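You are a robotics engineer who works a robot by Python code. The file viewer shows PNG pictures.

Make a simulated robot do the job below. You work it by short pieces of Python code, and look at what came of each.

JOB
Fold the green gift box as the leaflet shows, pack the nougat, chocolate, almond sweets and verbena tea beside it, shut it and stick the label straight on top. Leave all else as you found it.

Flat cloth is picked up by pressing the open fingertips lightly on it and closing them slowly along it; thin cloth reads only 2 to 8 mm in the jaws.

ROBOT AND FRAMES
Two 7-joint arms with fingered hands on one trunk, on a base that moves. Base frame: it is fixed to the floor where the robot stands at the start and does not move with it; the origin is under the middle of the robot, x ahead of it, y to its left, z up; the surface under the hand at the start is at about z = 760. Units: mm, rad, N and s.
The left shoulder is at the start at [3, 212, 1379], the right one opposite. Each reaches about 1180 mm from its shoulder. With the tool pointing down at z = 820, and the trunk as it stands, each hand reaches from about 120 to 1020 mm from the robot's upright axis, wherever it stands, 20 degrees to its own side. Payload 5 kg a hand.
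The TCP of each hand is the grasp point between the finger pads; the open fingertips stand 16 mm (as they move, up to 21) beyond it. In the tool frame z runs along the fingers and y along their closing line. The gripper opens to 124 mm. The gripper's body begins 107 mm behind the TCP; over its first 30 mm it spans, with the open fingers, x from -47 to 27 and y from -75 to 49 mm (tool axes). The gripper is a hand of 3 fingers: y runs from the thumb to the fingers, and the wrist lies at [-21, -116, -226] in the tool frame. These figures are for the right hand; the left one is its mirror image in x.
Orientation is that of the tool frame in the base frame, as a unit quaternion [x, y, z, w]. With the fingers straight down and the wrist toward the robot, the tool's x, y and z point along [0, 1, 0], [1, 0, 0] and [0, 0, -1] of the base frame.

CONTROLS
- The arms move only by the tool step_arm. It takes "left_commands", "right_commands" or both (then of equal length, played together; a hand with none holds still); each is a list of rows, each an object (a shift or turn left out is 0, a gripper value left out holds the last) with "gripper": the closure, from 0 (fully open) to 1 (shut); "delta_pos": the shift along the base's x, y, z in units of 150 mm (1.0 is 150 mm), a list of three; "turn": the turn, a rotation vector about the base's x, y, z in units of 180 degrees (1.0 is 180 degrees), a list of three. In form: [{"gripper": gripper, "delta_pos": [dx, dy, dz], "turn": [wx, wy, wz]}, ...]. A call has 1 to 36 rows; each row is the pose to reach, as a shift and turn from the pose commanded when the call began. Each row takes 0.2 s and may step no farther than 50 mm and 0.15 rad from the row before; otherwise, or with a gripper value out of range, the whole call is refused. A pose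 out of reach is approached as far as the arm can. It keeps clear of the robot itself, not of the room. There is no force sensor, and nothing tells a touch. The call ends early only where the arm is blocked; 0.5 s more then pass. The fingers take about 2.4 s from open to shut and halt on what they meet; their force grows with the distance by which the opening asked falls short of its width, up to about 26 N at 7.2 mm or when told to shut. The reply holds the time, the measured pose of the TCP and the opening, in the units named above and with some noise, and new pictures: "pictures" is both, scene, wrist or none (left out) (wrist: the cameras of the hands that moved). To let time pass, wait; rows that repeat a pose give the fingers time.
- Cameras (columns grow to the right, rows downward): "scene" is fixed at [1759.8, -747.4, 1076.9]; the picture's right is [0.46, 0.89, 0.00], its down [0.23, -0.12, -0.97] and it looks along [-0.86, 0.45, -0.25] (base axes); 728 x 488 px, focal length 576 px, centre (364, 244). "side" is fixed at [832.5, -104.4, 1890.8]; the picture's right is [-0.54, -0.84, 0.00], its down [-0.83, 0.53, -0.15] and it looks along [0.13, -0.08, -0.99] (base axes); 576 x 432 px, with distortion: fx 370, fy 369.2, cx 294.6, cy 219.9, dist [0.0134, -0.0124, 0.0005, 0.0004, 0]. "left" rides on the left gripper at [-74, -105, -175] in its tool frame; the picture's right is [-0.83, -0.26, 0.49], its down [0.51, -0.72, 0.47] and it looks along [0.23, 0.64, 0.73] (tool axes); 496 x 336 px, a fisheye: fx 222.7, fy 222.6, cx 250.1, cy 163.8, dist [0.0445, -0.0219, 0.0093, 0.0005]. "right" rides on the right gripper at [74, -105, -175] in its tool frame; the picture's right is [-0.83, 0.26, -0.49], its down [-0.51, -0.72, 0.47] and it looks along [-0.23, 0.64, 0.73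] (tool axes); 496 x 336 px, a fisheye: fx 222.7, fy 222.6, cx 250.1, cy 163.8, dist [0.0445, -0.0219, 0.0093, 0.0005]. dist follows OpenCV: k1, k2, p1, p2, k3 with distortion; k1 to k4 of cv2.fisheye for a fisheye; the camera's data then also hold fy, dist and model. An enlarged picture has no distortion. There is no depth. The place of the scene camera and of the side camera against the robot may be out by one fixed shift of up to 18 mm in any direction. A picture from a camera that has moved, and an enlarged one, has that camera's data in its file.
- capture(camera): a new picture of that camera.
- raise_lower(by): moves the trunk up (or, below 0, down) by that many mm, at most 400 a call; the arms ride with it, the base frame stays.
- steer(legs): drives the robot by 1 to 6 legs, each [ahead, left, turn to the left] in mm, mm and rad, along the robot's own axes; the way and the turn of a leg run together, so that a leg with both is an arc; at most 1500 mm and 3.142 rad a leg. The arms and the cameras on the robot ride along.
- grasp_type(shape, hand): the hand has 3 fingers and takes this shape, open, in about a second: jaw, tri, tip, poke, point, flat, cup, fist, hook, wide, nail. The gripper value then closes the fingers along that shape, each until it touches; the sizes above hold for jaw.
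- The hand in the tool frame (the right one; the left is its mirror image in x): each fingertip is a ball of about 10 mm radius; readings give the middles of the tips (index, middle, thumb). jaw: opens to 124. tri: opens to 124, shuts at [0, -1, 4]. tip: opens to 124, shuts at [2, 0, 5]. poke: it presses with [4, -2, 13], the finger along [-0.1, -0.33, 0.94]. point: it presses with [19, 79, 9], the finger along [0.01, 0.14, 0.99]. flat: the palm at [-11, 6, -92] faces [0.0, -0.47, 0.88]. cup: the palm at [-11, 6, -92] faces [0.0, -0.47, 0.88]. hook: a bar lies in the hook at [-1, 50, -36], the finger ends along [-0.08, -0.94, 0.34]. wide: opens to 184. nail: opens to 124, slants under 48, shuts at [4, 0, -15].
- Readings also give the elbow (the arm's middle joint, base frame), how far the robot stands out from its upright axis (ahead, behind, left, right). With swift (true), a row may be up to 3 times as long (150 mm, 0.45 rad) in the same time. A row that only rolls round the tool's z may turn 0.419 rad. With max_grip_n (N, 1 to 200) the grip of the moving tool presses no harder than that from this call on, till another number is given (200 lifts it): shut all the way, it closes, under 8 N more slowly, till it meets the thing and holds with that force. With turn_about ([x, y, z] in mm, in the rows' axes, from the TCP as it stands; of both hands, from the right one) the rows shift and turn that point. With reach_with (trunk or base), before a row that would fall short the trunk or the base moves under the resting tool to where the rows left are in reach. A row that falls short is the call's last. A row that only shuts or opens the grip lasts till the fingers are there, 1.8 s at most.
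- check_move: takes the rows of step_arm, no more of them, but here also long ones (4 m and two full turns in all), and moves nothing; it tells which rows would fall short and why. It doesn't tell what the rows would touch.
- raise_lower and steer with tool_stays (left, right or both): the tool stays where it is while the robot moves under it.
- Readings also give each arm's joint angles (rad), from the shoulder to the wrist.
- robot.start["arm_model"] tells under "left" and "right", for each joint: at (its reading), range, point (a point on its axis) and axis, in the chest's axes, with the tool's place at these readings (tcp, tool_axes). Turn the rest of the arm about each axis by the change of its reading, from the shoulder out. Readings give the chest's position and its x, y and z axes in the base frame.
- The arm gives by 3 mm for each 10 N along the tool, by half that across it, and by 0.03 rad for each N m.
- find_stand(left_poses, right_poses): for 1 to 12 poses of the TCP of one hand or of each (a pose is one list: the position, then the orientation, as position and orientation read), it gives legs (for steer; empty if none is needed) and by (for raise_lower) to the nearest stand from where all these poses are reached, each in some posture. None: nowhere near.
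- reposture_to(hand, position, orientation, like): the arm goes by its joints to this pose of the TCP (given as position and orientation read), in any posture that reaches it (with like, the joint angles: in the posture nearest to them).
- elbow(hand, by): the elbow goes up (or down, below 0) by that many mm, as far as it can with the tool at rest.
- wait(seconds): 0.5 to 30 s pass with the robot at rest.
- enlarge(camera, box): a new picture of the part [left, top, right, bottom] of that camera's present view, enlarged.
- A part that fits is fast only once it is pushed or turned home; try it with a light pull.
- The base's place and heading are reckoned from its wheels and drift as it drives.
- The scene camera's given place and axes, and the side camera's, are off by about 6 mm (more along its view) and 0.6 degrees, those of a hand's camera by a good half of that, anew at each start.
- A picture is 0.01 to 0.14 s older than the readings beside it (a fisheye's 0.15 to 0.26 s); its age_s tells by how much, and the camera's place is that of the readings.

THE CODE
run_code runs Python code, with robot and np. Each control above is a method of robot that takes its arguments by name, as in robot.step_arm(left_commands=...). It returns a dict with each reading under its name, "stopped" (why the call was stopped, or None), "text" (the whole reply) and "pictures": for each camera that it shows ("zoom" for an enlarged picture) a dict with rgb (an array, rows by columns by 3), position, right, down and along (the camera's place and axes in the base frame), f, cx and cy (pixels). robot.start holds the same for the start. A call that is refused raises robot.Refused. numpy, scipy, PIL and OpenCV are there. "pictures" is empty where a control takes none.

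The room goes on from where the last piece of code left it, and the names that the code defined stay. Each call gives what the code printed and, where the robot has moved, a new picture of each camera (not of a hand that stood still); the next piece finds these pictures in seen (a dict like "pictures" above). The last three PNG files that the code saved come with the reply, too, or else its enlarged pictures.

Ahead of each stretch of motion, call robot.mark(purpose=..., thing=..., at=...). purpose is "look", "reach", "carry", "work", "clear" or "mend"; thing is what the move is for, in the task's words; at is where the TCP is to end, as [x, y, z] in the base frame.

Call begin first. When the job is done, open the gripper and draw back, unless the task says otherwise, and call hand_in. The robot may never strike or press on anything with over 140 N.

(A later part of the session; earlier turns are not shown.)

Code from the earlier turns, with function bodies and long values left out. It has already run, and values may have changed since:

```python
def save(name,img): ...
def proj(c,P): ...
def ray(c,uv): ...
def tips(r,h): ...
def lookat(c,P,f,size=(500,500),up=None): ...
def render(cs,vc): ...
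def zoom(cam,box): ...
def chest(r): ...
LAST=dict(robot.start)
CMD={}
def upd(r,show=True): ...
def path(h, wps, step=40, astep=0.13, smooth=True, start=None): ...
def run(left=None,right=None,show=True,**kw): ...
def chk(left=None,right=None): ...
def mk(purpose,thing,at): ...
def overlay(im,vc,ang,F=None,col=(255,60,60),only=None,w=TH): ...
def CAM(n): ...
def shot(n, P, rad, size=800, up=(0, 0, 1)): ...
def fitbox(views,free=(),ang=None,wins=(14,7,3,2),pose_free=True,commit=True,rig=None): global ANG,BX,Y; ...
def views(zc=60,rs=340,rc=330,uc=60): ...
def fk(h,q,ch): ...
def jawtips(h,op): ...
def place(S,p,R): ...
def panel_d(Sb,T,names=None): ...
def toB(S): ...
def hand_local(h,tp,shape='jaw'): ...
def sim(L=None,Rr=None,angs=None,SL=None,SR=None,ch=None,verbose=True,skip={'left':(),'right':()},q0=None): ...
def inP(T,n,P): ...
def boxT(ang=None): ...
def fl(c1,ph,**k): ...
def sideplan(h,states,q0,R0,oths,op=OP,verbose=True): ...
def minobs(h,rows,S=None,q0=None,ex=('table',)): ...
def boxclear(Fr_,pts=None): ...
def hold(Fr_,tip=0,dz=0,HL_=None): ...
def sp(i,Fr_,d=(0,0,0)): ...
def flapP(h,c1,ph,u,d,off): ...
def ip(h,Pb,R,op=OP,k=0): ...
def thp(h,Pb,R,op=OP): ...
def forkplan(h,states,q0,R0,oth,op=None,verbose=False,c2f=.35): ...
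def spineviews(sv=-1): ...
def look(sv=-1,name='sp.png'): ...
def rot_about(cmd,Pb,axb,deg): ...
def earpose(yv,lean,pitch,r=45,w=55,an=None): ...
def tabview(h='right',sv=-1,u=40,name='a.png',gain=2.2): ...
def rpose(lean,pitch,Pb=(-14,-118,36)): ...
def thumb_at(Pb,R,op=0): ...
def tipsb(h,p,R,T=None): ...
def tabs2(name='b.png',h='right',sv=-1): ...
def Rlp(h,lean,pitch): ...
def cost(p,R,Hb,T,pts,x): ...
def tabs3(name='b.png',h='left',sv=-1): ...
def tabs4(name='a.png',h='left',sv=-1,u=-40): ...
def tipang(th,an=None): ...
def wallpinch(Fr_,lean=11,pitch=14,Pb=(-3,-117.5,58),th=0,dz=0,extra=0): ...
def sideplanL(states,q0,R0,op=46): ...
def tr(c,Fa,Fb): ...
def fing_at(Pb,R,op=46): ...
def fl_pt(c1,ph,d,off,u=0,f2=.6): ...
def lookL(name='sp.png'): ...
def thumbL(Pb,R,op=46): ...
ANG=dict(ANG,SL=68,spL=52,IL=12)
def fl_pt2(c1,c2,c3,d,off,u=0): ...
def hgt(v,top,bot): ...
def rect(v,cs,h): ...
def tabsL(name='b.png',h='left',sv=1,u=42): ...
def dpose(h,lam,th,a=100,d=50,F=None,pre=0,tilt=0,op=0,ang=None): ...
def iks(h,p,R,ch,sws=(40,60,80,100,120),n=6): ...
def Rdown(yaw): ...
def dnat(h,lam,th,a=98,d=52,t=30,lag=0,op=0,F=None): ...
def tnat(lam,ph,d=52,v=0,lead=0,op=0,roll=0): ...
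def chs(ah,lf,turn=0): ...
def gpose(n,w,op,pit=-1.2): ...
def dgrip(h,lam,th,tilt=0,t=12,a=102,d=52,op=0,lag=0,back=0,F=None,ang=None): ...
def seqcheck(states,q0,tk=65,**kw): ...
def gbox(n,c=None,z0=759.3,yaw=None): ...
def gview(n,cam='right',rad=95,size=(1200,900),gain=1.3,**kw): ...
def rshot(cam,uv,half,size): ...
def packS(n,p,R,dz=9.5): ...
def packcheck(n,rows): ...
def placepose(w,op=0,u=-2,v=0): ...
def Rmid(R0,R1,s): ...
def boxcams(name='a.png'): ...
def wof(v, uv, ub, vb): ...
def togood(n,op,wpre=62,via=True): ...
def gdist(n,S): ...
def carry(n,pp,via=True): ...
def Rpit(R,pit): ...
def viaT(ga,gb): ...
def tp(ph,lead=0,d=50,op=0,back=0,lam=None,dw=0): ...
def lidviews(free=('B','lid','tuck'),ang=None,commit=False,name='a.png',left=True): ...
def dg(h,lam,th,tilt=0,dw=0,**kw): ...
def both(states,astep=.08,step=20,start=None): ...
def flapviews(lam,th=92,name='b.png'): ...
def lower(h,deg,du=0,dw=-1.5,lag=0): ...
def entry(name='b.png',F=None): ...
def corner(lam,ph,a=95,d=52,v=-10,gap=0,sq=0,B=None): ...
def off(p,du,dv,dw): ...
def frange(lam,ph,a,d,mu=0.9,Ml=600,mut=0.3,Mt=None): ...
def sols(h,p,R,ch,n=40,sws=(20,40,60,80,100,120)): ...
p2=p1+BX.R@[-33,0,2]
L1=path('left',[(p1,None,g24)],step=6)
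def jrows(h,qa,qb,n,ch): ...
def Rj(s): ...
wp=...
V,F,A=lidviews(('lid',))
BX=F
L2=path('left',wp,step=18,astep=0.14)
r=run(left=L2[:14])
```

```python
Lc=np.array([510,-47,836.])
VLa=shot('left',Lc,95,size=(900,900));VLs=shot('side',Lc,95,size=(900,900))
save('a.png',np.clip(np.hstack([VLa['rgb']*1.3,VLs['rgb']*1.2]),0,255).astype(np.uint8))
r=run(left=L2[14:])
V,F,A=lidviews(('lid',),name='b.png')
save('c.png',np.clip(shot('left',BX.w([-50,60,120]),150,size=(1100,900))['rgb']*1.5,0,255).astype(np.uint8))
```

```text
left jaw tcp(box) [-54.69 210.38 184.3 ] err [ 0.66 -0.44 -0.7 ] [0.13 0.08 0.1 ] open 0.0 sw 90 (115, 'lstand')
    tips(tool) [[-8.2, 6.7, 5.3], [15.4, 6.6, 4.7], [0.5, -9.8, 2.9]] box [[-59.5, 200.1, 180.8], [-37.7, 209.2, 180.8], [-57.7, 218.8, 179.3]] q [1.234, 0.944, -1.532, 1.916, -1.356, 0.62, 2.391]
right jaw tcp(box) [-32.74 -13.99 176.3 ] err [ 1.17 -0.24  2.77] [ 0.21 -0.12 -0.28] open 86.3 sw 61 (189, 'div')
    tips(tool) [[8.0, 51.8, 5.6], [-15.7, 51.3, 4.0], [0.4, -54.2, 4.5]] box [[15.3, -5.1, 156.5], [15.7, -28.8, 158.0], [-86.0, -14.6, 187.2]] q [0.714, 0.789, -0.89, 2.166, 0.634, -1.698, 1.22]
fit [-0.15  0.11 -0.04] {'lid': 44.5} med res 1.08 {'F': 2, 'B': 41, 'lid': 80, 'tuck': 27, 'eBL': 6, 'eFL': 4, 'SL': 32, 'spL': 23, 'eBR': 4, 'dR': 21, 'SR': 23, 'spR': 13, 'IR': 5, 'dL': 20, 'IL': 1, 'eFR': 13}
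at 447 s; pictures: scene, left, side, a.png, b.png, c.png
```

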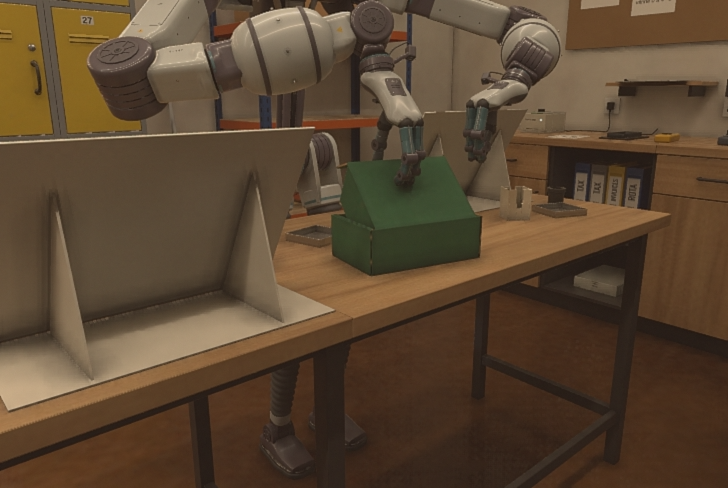

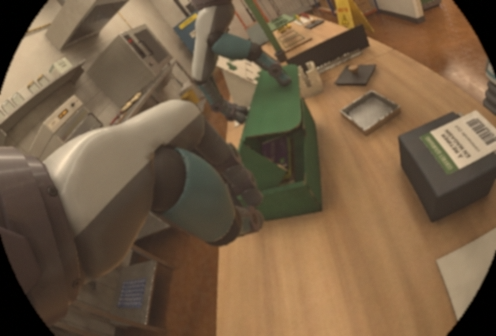

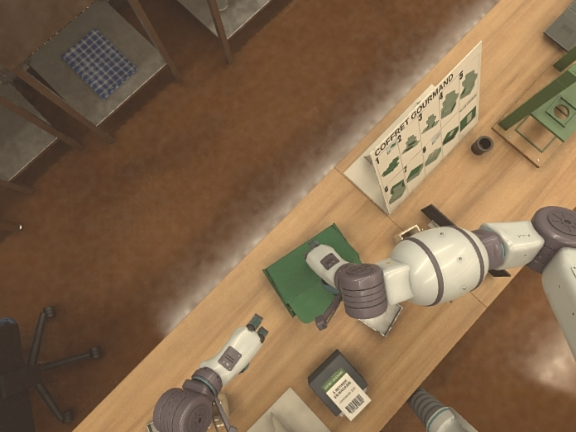

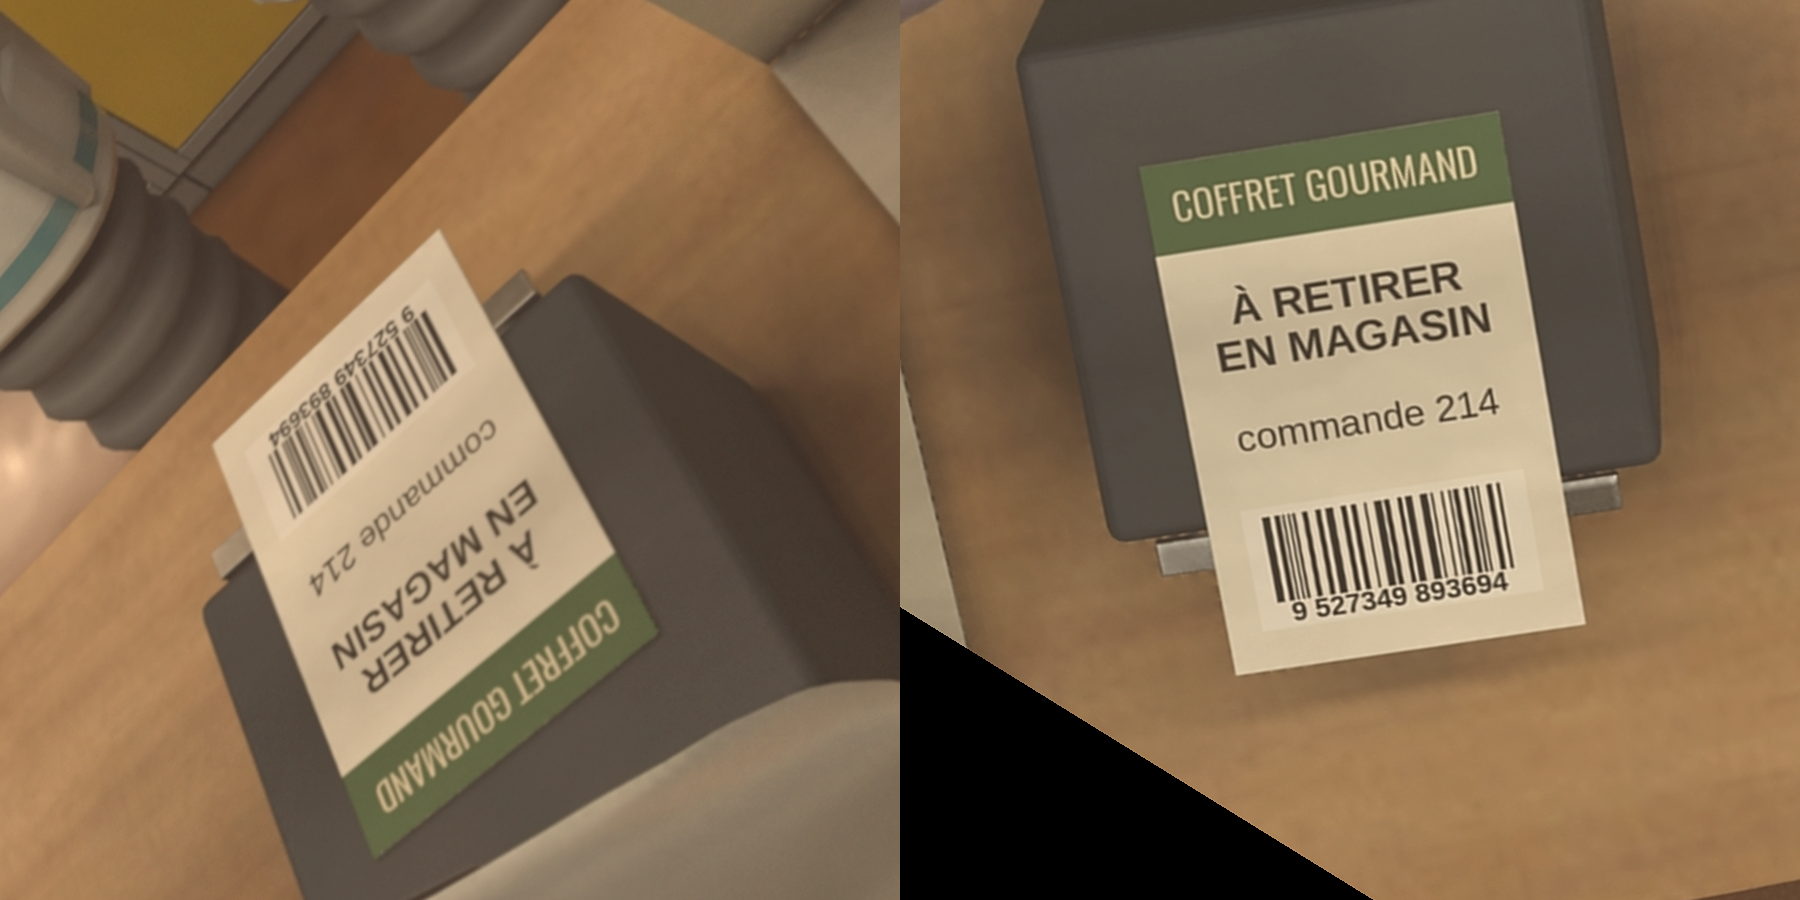

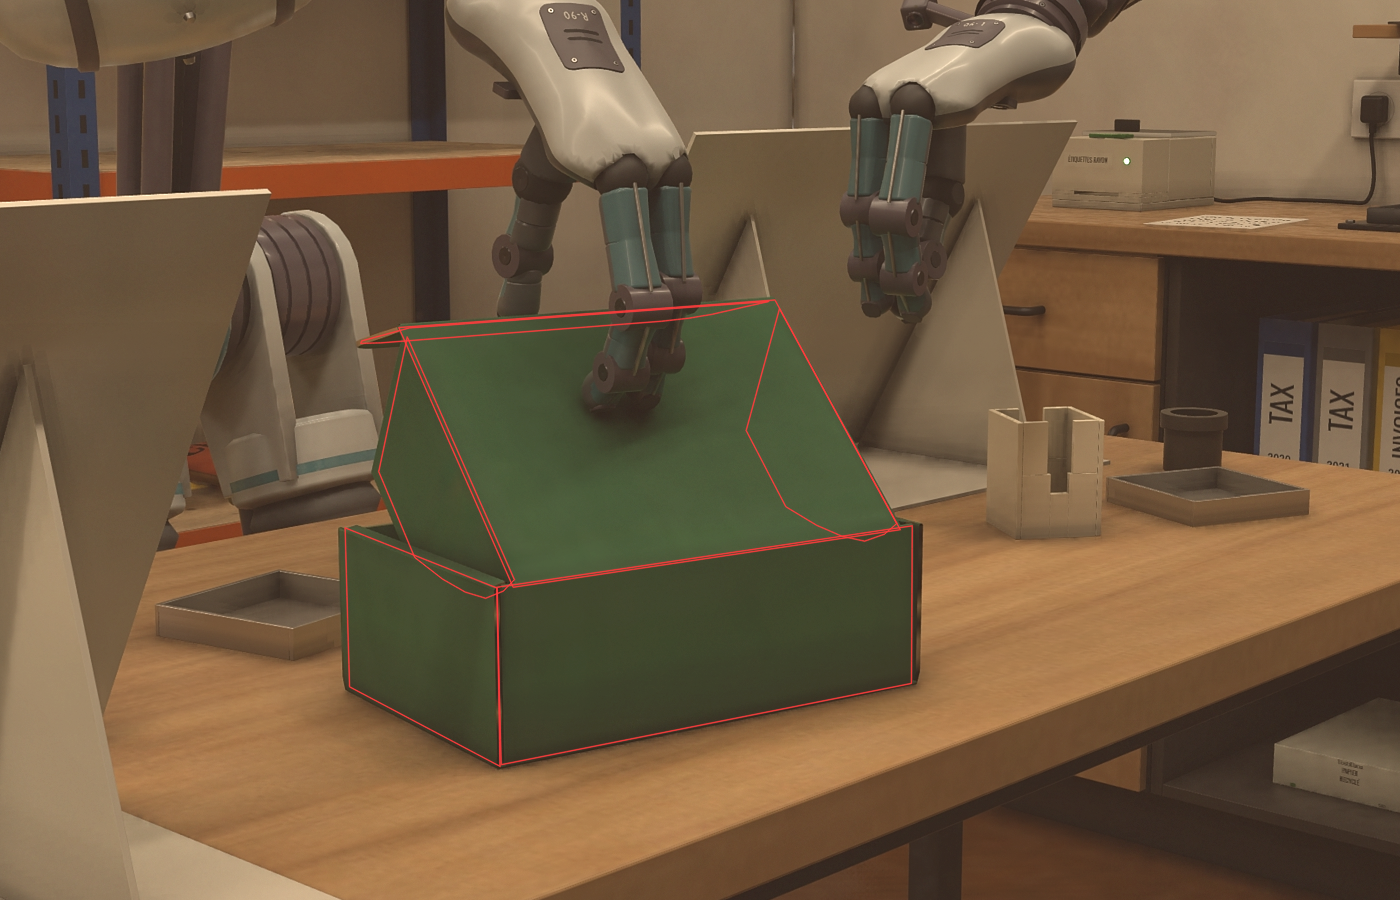

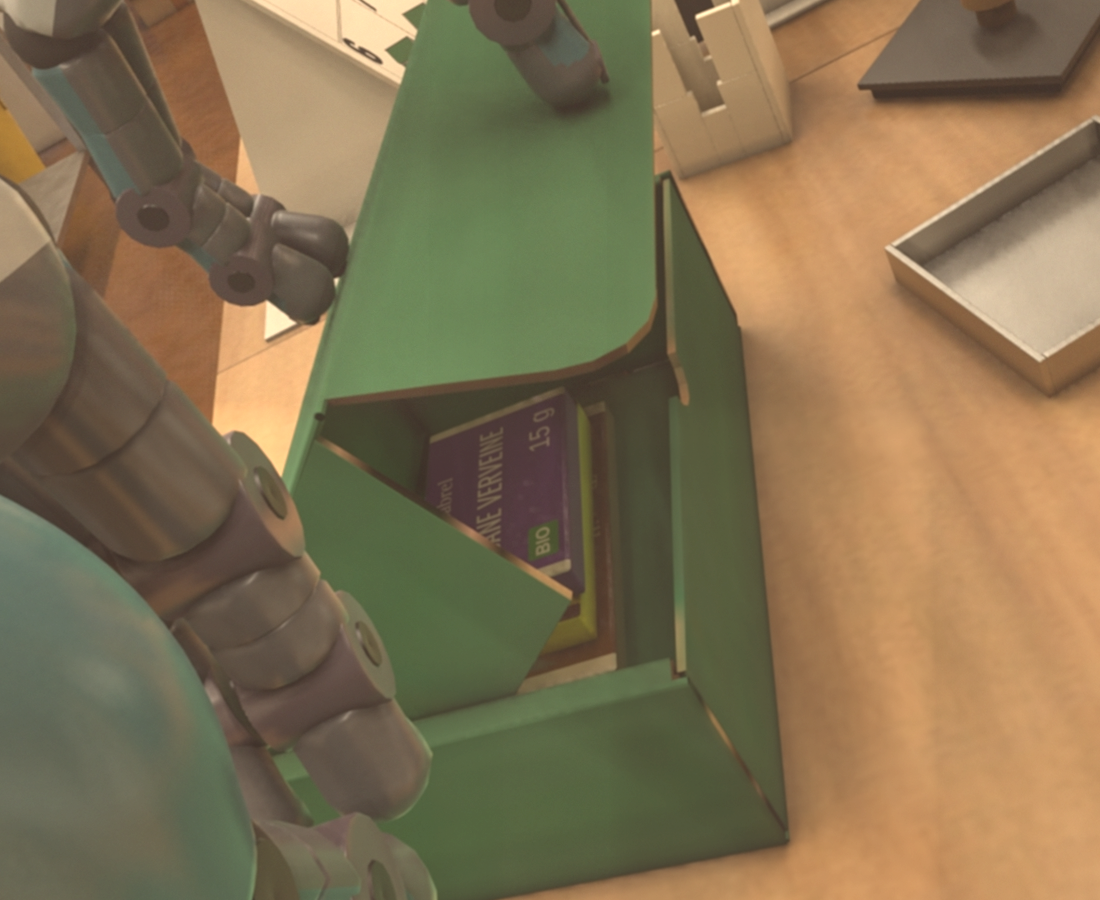

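```python
def cn(l,p,d,s,a=95,dz=-2.5,**k):
    c=corner(l,p,a=a,d=d,v=-13.5,sq=s,**k);c[0]=c[0]+[0,0,dz];return c
def lookT(free=('lid','tuck'),ang=None,commit=False):
    vl=shot('left',BX.w([-50,60,120]),150,size=(1100,900));vr=shot('right',BX.w([-50,30,130]),150,size=(900,900))
    V=views(zc=110);F,A=fitbox(V+[vl,vr],list(free),ang=ang,commit=commit,wins=(10,5,2.5))
    save('a.png',overlay(np.clip(vl['rgb']*1.5,0,255).astype(np.uint8),vl,A,F,only=['tuck','lid','F'],w=0))
    save('b.png',np.hstack([overlay(np.clip(vr['rgb']*1.4,0,255).astype(np.uint8),vr,A,F,only=['tuck','lid','F'],w=0),overlay(np.clip(V[1]['rgb']*1.5,0,255).astype(np.uint8),V[1],A,F,only=['tuck','lid','F'],w=0)[:,200:1080]]))
    T=boxT(A);tb=F.b(tips(LAST,'right'))
    print('fingers on lid',(inP(T,'lid',tb[:2])-[158,0,0]).round(1).tolist(),'thumb on tuck',(inP(T,'tuck',tb[2])-[308,0,0]).round(1),'tip',(T['tuck'][0]@np.array([308+74.5,0,0])+T['tuck'][1]).round(1))
    return F,A
Rr=[cn(45.3,62,51.5,0),cn(46.3,68,51,1),cn(47.5,75,50,2),cn(49,82,49,3)]
print([round(124*(1-a[2]),1) for a in Rr],124*(1-CMD['right'][2]))
mk('work','tuck flap',cn(68,106,44,6)[0])
r=run(right=Rr,max_grip_n=10)
F,A=lookT(ang=dict(ANG,lid=49,tuck=82))
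```

```text
[np.float64(83.2), np.float64(79.8), np.float64(75.4), np.float64(70.7)] 85.57405951381503
left jaw tcp(box) [-55.19 210.08 184.2 ] err [ 0.16 -0.73 -0.8 ] [ 0.32 -0.24  0.01] open 0.0 sw 90 (114, 'lstand')
    tips(tool) [[-8.8, 5.3, 5.4], [16.6, 2.7, 3.3], [1.2, -6.6, 3.8]] box [[-61.0, 200.9, 180.2], [-38.6, 213.2, 181.2], [-56.3, 215.7, 179.0]] q [1.232, 0.944, -1.531, 1.916, -1.358, 0.618, 2.388]
right jaw tcp(box) [-35.84 -13.17 156.2 ] err [0.62 0.33 1.6 ] [ 0.   -0.21  0.06] open 71.4 sw 62 (176, 'div')
    tips(tool) [[8.0, 42.9, 4.7], [-16.4, 45.4, 5.5], [-0.9, -46.9, 4.1]] box [[7.0, -5.1, 151.4], [9.6, -29.5, 150.6], [-82.7, -14.1, 152.2]] q [0.627, 0.813, -0.983, 2.265, 0.25, -1.621, 1.325]
fit [ 1.46 -0.36  0.38] {'lid': 49.8, 'tuck': 78.2} med res 1.06 {'F': 45, 'B': 57, 'lid': 136, 'tuck': 100, 'eBL': 5, 'eFL': 21, 'SL': 50, 'spL': 30, 'eBR': 5, 'dR': 27, 'SR': 34, 'spR': 19, 'IR': 5, 'dL': 33, 'eFR': 12, 'base': 45}
fingers on lid [[97.9, -4.8, -7.9], [95.6, -29.2, -8.7]] thumb on tuck [[ 49.6 -13.2  -6.8]] tip [-99.4   0.  131.3]
at 476 s; pictures: scene, right, side, a.png, b.png
```

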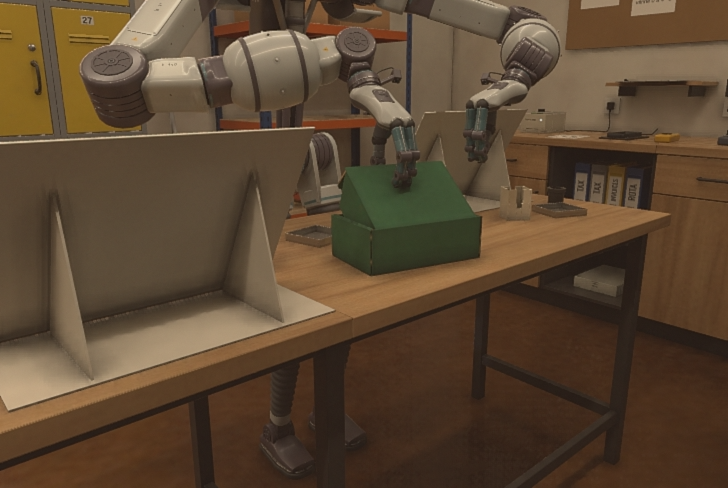

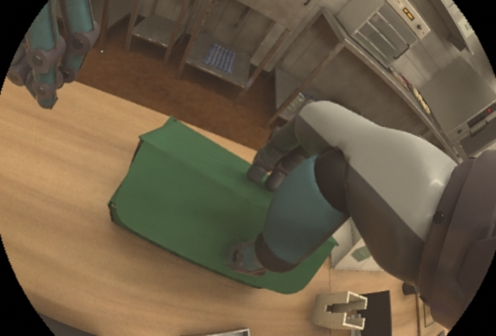

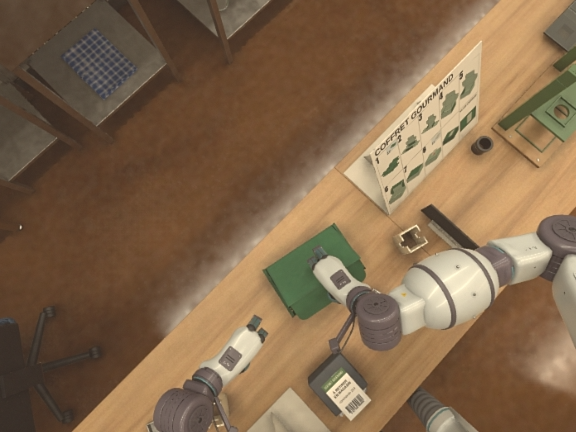

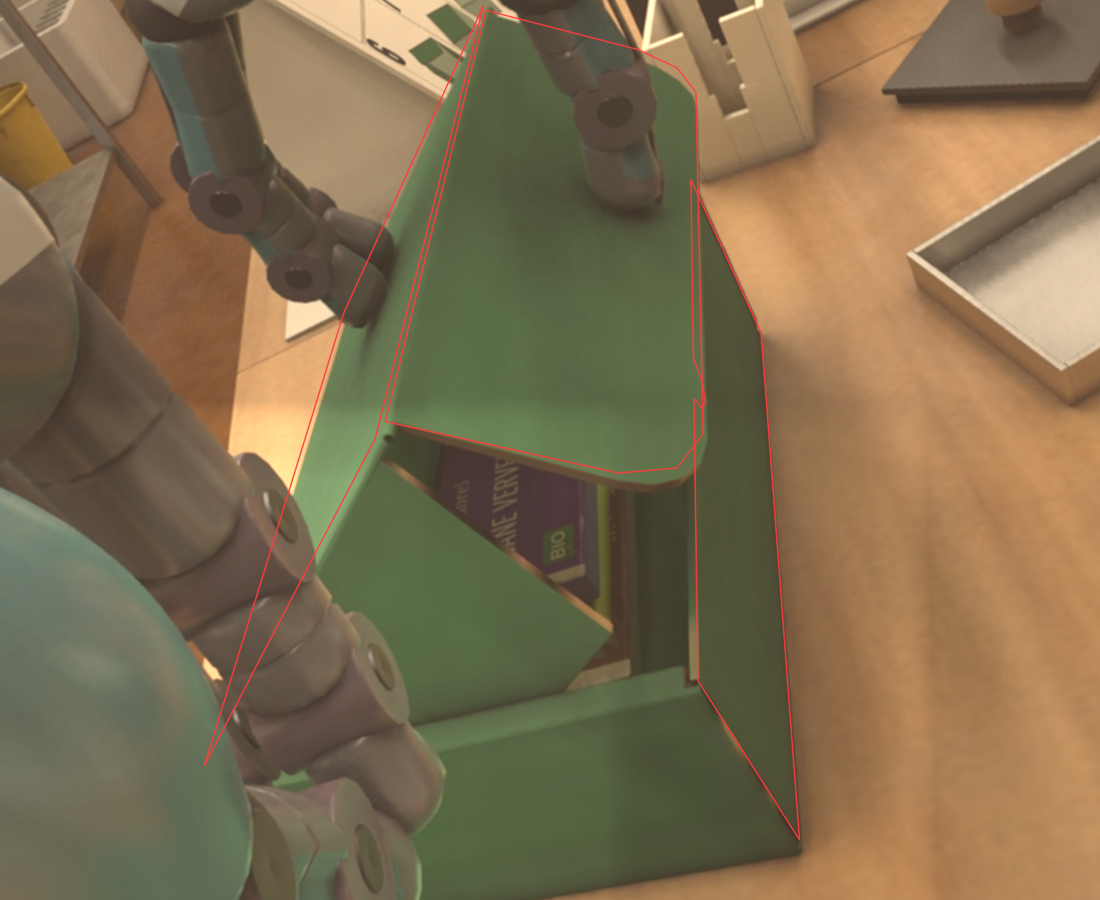

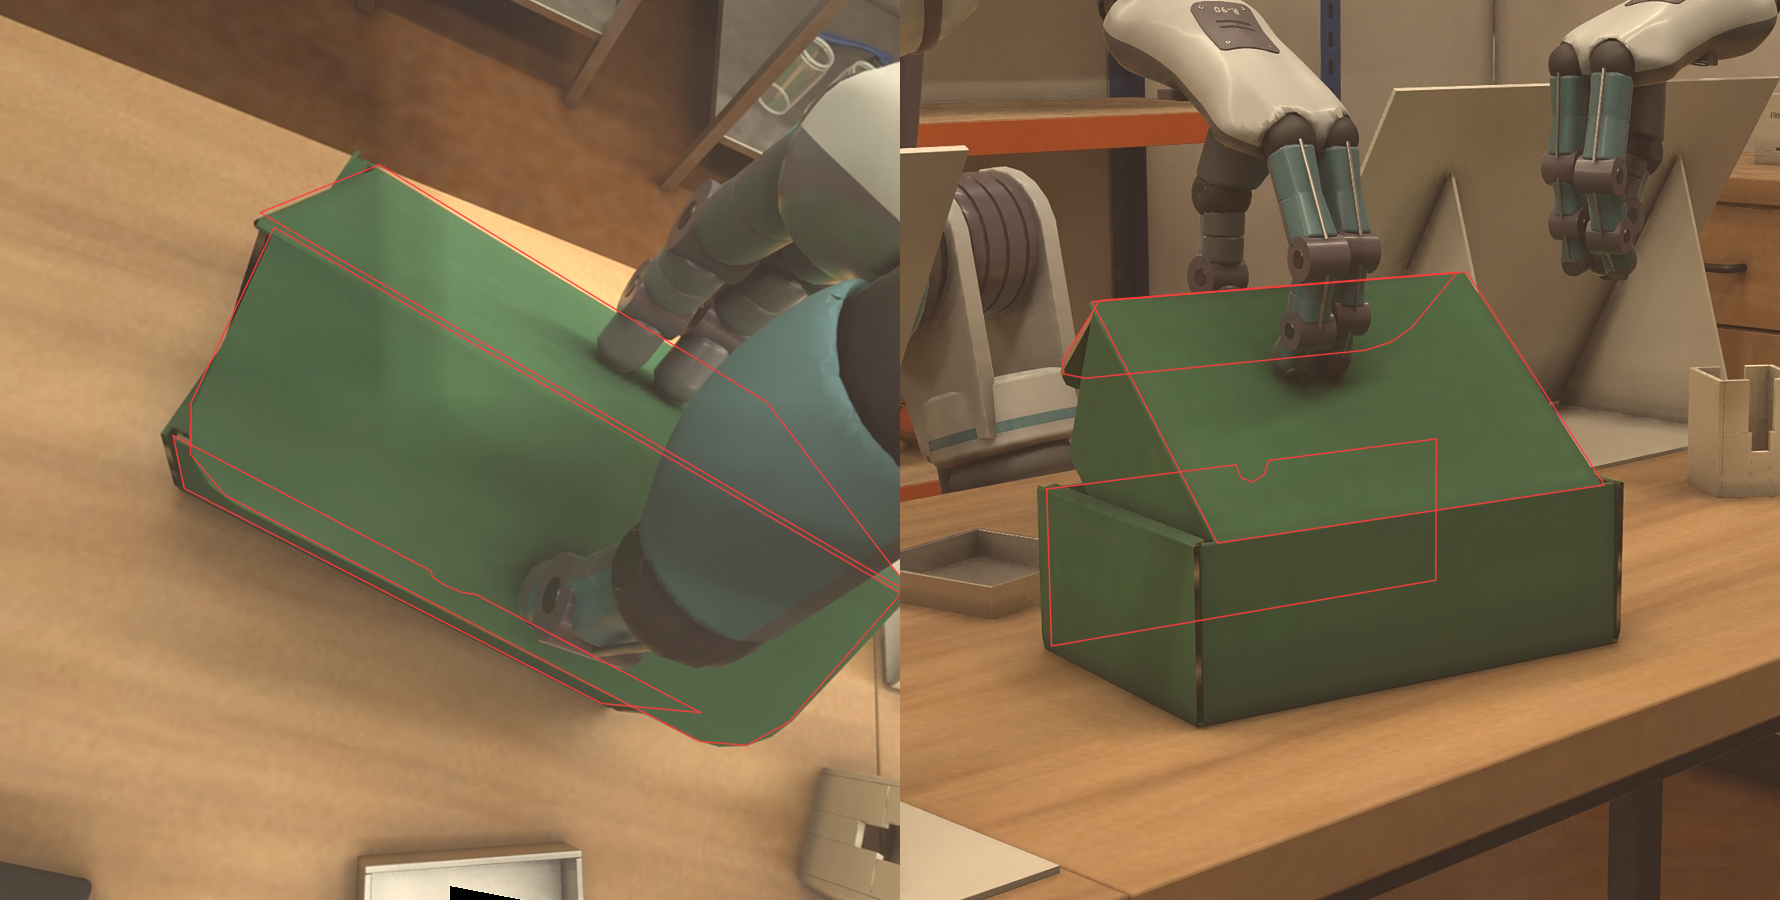

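```python
Rr=[cn(49.7,89,48,3.5),cn(50.4,96,47,4),cn(51.2,103,46,4.5),cn(52,110,45,5)]
print([round(124*(1-a[2]),1) for a in Rr])
r=run(right=Rr,max_grip_n=17)
F,A=lookT(ang=dict(ANG,lid=52,tuck=107))
print(LAST['time'])
```

```text
[np.float64(66.3), np.float64(61.6), np.float64(56.7), np.float64(51.6)]
left jaw tcp(box) [-55.79 210.19 183.4 ] err [-0.44 -0.63 -1.6 ] [ 0.32 -0.24  0.01] open 0.0 sw 90 (116, 'lstand')
    tips(tool) [[-8.8, 5.3, 5.4], [16.6, 2.7, 3.3], [1.2, -6.6, 3.8]] box [[-61.6, 201.0, 179.4], [-39.2, 213.3, 180.4], [-56.9, 215.8, 178.2]] q [1.232, 0.944, -1.531, 1.916, -1.358, 0.618, 2.388]
right jaw tcp(box) [-32.43 -12.29 144.5 ] err [-0.85  1.21  2.49] [0.1  0.29 0.16] open 58.6 sw 63 (168, 'div')
    tips(tool) [[7.8, 36.8, 5.2], [-15.0, 38.6, 4.8], [-0.2, -40.7, 4.1]] box [[4.6, -4.4, 147.6], [6.3, -27.2, 148.4], [-71.2, -12.6, 131.5]] q [0.56, 0.826, -1.072, 2.283, -0.087, -1.548, 1.403]
fit [7.53 0.46 0.45] {'lid': 54.4, 'tuck': 99.7} med res 0.95 {'F': 20, 'B': 42, 'lid': 141, 'tuck': 65, 'eBL': 5, 'eFL': 10, 'SL': 45, 'spL': 31, 'eBR': 5, 'eFR': 28, 'dR': 27, 'SR': 39, 'spR': 21, 'IR': 5, 'dL': 40, 'base': 10}
fingers on lid [[101.7, -4.8, -7.7], [100.9, -27.6, -9.2]] thumb on tuck [[ 45.9 -12.4 -11.5]] tip [-80.5   0.  100.6]
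479.1
at 502 s; pictures: scene, right, side, a.png, b.png
```

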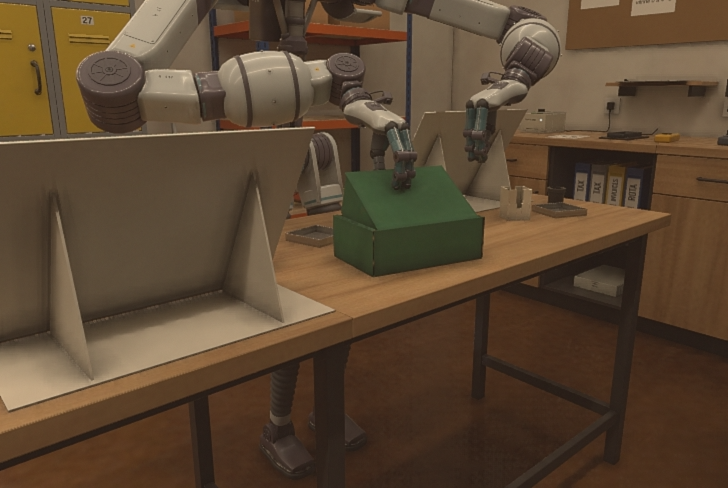

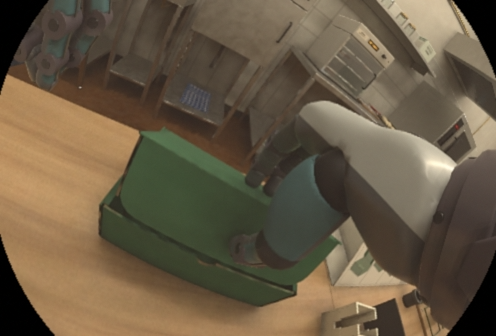

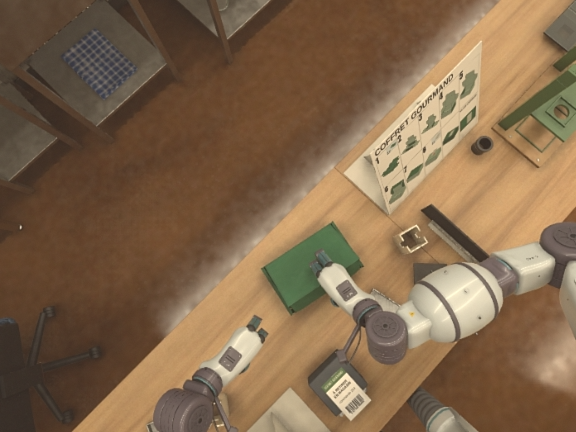

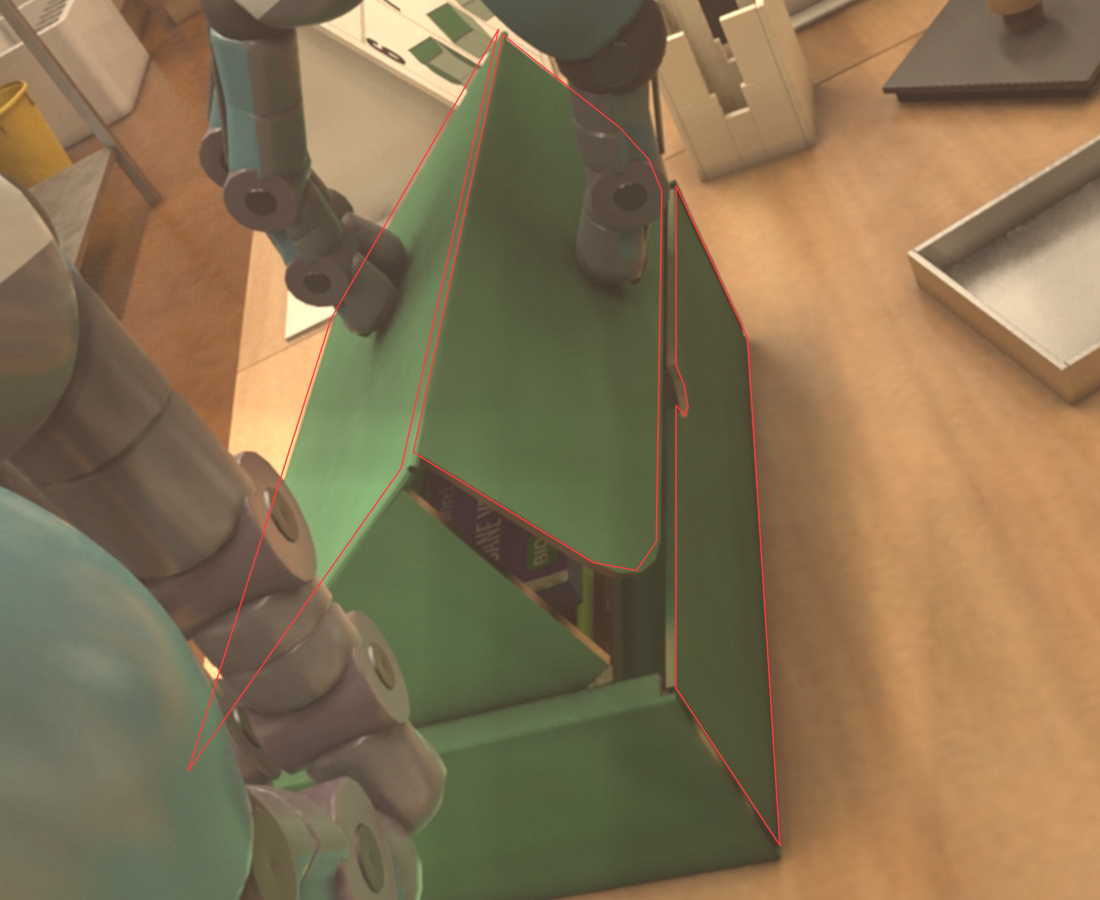

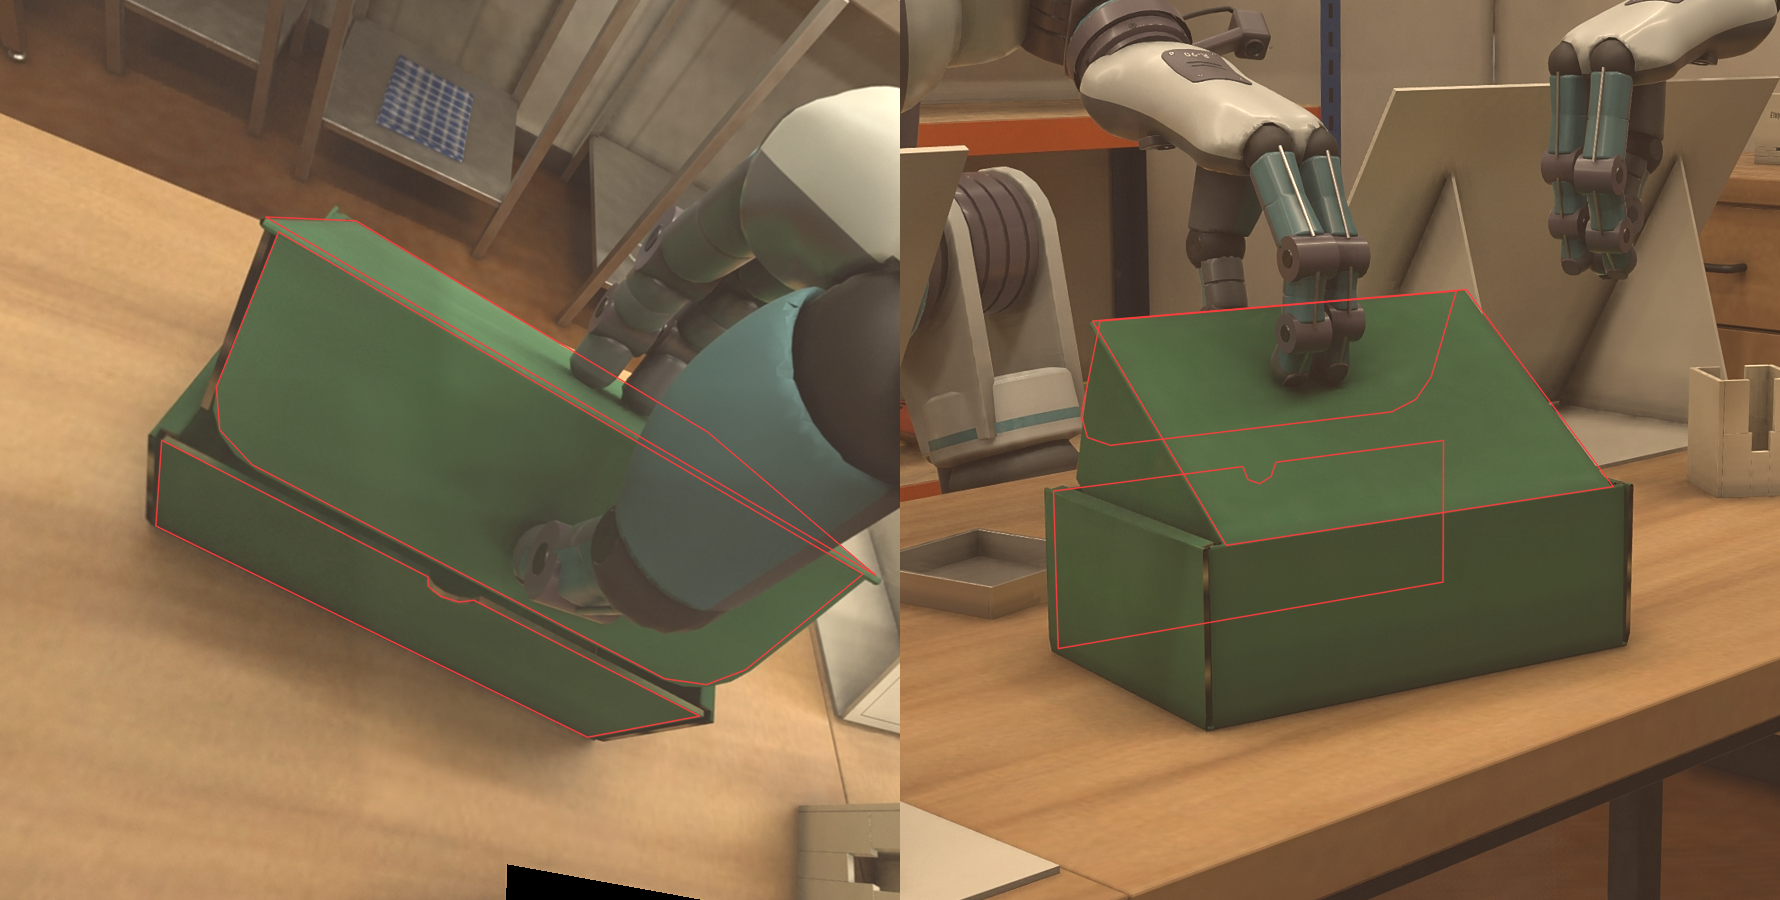

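```python
BX=F;Y=np.degrees(BX.yaw);ANG.update(lid=A['lid'],tuck=A['tuck'])
upd(robot.wait(seconds=0.5))
T=boxT();tb=BX.b(tips(LAST,'right'))
print('fingers on lid',(inP(T,'lid',tb[:2])-[158,0,0]).round(1).tolist(),'thumb on tuck',(inP(T,'tuck',tb[2])-[308,0,0]).round(1))
print('cmd',BX.b(CMD['right'][0]),np.degrees(np.arctan2(*((BX.R.T@CMD['right'][1])[[2,0],1]))))
for l,p,d,a in[(54.4,99.7,46,101),(54.4,105,45,102),(54.4,111,44,103),(58,111,44,103),(62,110,44,103),(66,108,44,103)]:
    c=cn(l,p,d,0,a=a);T=boxT(dict(ANG,lid=l,tuck=p));print(l,p,BX.b(c[0]),'%.1f'%np.degrees(np.arctan2(*((BX.R.T@c[1])[[2,0],1]))),'op %.1f'%(124*(1-c[2])),(T['tuck'][0]@np.array([308+74.5,0,0])+T['tuck'][1]).round(1),frange(l,p,a,d),frange(l,p,a,d,mu=.75))
```

```text
left jaw tcp(box) [-61.68 210.31 183.5 ] err [-0.44 -0.53 -1.5 ] [ 0.32 -0.24  0.01] open 0.0 sw 90 (115, 'lstand')
    tips(tool) [[-8.8, 5.3, 5.4], [16.6, 2.7, 3.3], [1.2, -6.6, 3.8]] box [[-67.6, 201.1, 179.5], [-45.1, 213.3, 180.5], [-62.7, 215.9, 178.3]] q [1.232, 0.944, -1.532, 1.918, -1.358, 0.62, 2.388]
right jaw tcp(box) [-39.86 -12.44 145.3 ] err [-0.64  1.21  3.29] [0.18 0.04 0.17] open 54.8 sw 63 (168, 'div')
    tips(tool) [[8.5, 36.2, 4.2], [-14.4, 36.3, 4.6], [-0.1, -38.7, 2.7]] box [[-3.6, -4.1, 149.4], [-3.5, -27.0, 149.0], [-76.9, -12.3, 133.9]] q [0.56, 0.826, -1.073, 2.283, -0.093, -1.548, 1.405]
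fingers on lid [[103.3, -4.1, -8.8], [103.0, -27.0, -8.5]] thumb on tuck [[ 42.8 -12.3 -10.8]]
cmd [-39.22 -13.66 142.01] 13.119603183111108
54.4 99.7 [-40.18 -13.5  141.06] 14.8 op 58.9 [-80.5   0.  100.5] [np.float64(11.7), np.float64(19.6)] [np.float64(12.1), np.float64(18.2)]
54.4 105 [-38.82 -13.5  140.48] 17.4 op 54.9 [-74.1   0.   97.8] [np.float64(11.7), np.float64(20.2)] [np.float64(12.0), np.float64(18.7)]
54.4 111 [-37.21 -13.5  139.95] 20.3 op 50.5 [-66.7   0.   95.4] [np.float64(11.7), np.float64(20.7)] [np.float64(12.0), np.float64(19.3)]
58 111 [-40.77 -13.5  132.75] 23.9 op 50.5 [-67.3   0.   86.5] [np.float64(11.9), np.float64(20.8)] [np.float64(12.3), np.float64(19.4)]
62 110 [-44.51 -13.5  124.66] 27.4 op 51.1 [-68.5   0.   76.7] [np.float64(12.3), np.float64(21.0)] [np.float64(12.7), np.float64(19.5)]
66 108 [-48.04 -13.5  116.46] 30.4 op 52.1 [-70.3   0.   66.8] [np.float64(12.7), np.float64(21.1)] [np.float64(13.2), np.float64(19.6)]
at 505 s; pictures: scene, side
```

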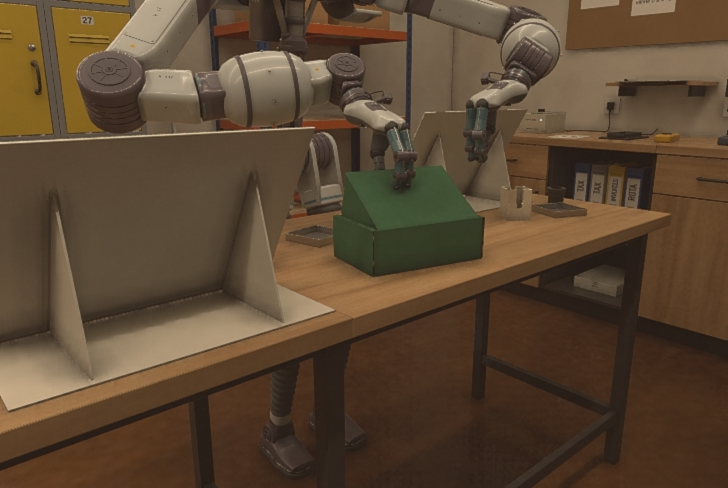

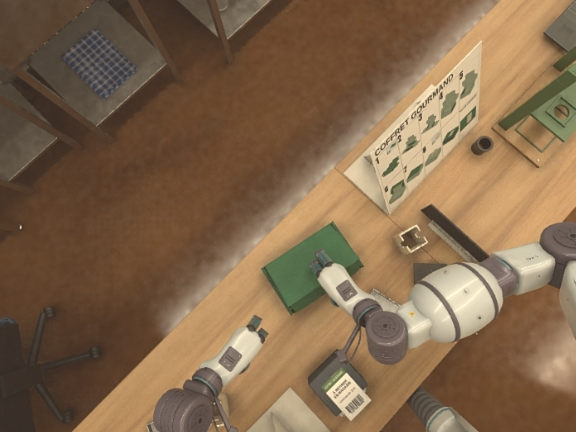

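```python
Rr=[cn(54.2,103.5,42.5,4,a=103.3),cn(54,107.5,42,4.5,a=103.6),cn(54,111.5,41.5,5,a=104)]
for c in Rr: print(BX.b(c[0]),'%.1f'%np.degrees(np.arctan2(*((BX.R.T@c[1])[[2,0],1]))),'op %.1f'%(124*(1-c[2])))
def quick(free=('lid','tuck'),ang=None):
    cs=[robot.capture(camera=n) for n in('left','right')];return cs
r=run(right=Rr+[Rr[-1]],max_grip_n=19,pictures='both')
print(list(r['pictures']))
```

```text
[-39.09 -13.5  142.78] 15.7 op 49.4
[-37.77 -13.5  142.61] 17.2 op 46.4
[-36.68 -13.5  142.16] 19.0 op 43.4
left jaw tcp(box) [-61.57 210.41 183.5 ] err [-0.34 -0.43 -1.5 ] [ 0.32 -0.24  0.01] open 0.0 sw 90 (115, 'lstand')
    tips(tool) [[-8.8, 5.3, 5.4], [16.6, 2.7, 3.3], [1.2, -6.6, 3.8]] box [[-67.5, 201.2, 179.5], [-45.0, 213.4, 180.5], [-62.6, 216.0, 178.3]] q [1.232, 0.944, -1.532, 1.918, -1.358, 0.62, 2.388]
right jaw tcp(box) [-37.17 -13.19 144.5 ] err [-0.49  0.31  2.34] [0.15 0.16 0.22] open 48.7 sw 63 (164, 'div')
    tips(tool) [[7.5, 32.1, 4.7], [-14.9, 32.7, 4.0], [-0.3, -36.2, 3.2]] box [[-5.3, -5.6, 150.5], [-4.9, -28.0, 151.3], [-70.4, -13.6, 129.8]] q [0.531, 0.831, -1.103, 2.283, -0.239, -1.517, 1.435]
['scene', 'right']
at 509 s; pictures: scene, right, side
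```

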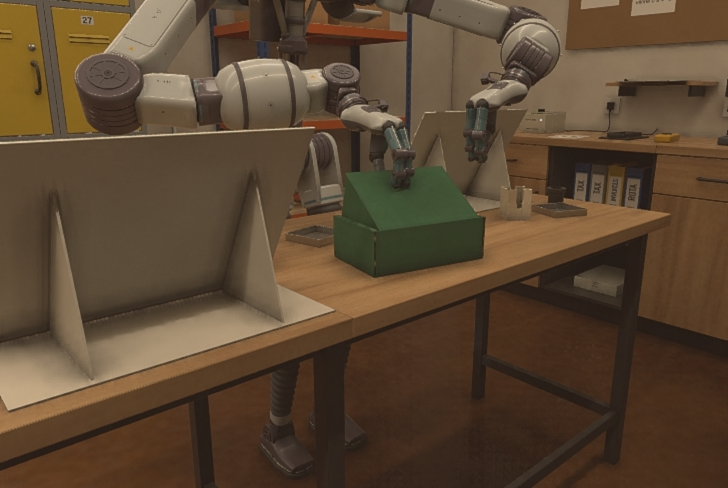

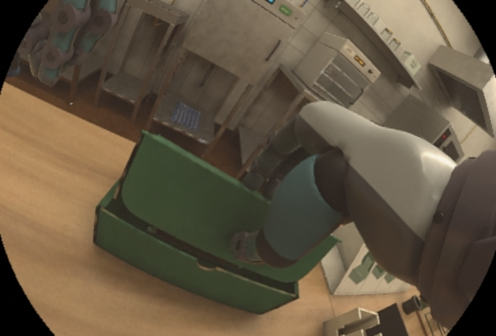

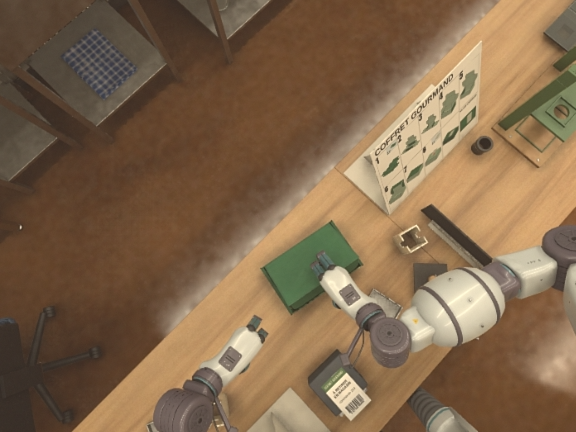

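```python
def one(n,P,rad,size):
    c=CAM(n);P=np.asarray(P,float);d=np.linalg.norm(P-c['position']);vc=lookat(c,P,size[0]/2*d/rad,size,up=None)
    e=np.array([c['position']+ray(vc,(a,b))*1000 for a in np.linspace(0,size[0],5) for b in np.linspace(0,size[1],5)])
    uv=proj(c,e);lo=np.clip(uv.min(0)-2,0,[496,336]).astype(int);hi=np.clip(uv.max(0)+2,0,[496,336]).astype(int)
    vc['rgb']=render([zoom(n,[*map(int,lo),*map(int,hi)])],vc);return vc
def lookQ(ang,free=('lid','tuck')):
    vl=one('left',BX.w([-55,60,110]),120,(1100,900));vr=one('right',BX.w([-55,20,110]),130,(1100,900))
    F,A=fitbox([vl,vr],list(free),ang=ang,commit=False,wins=(8,4,2.5))
    save('a.png',overlay(np.clip(vl['rgb']*1.5,0,255).astype(np.uint8),vl,A,F,only=['tuck','F'],w=0))
    save('b.png',overlay(np.clip(vr['rgb']*1.5,0,255).astype(np.uint8),vr,A,F,only=['tuck','F'],w=0))
    T=boxT(A);tb=F.b(tips(LAST,'right'))
    print('fingers on lid',(inP(T,'lid',tb[:2])-[158,0,0]).round(1).tolist(),'thumb on tuck',(inP(T,'tuck',tb[2])-[308,0,0]).round(1),'tip',(T['tuck'][0]@np.array([308+74.5,0,0])+T['tuck'][1]).round(1))
    return F,A
F,A=lookQ(dict(ANG,lid=54.5,tuck=109))
```

```text
fit [ 5.27 -0.21 -0.08] {'lid': 55.5, 'tuck': 105.3} med res 1.13 {'base': 28, 'F': 43, 'B': 7, 'lid': 35, 'eFR': 9, 'dR': 2, 'SR': 18, 'tuck': 13, 'dL': 27, 'SL': 16, 'spL': 4, 'spR': 2}
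fingers on lid [[109.4, -5.4, -7.9], [109.5, -27.8, -8.8]] thumb on tuck [[ 41.8 -13.5 -12.4]] tip [-74.    0.   94.8]
at 513 s; pictures: a.png, b.png
```

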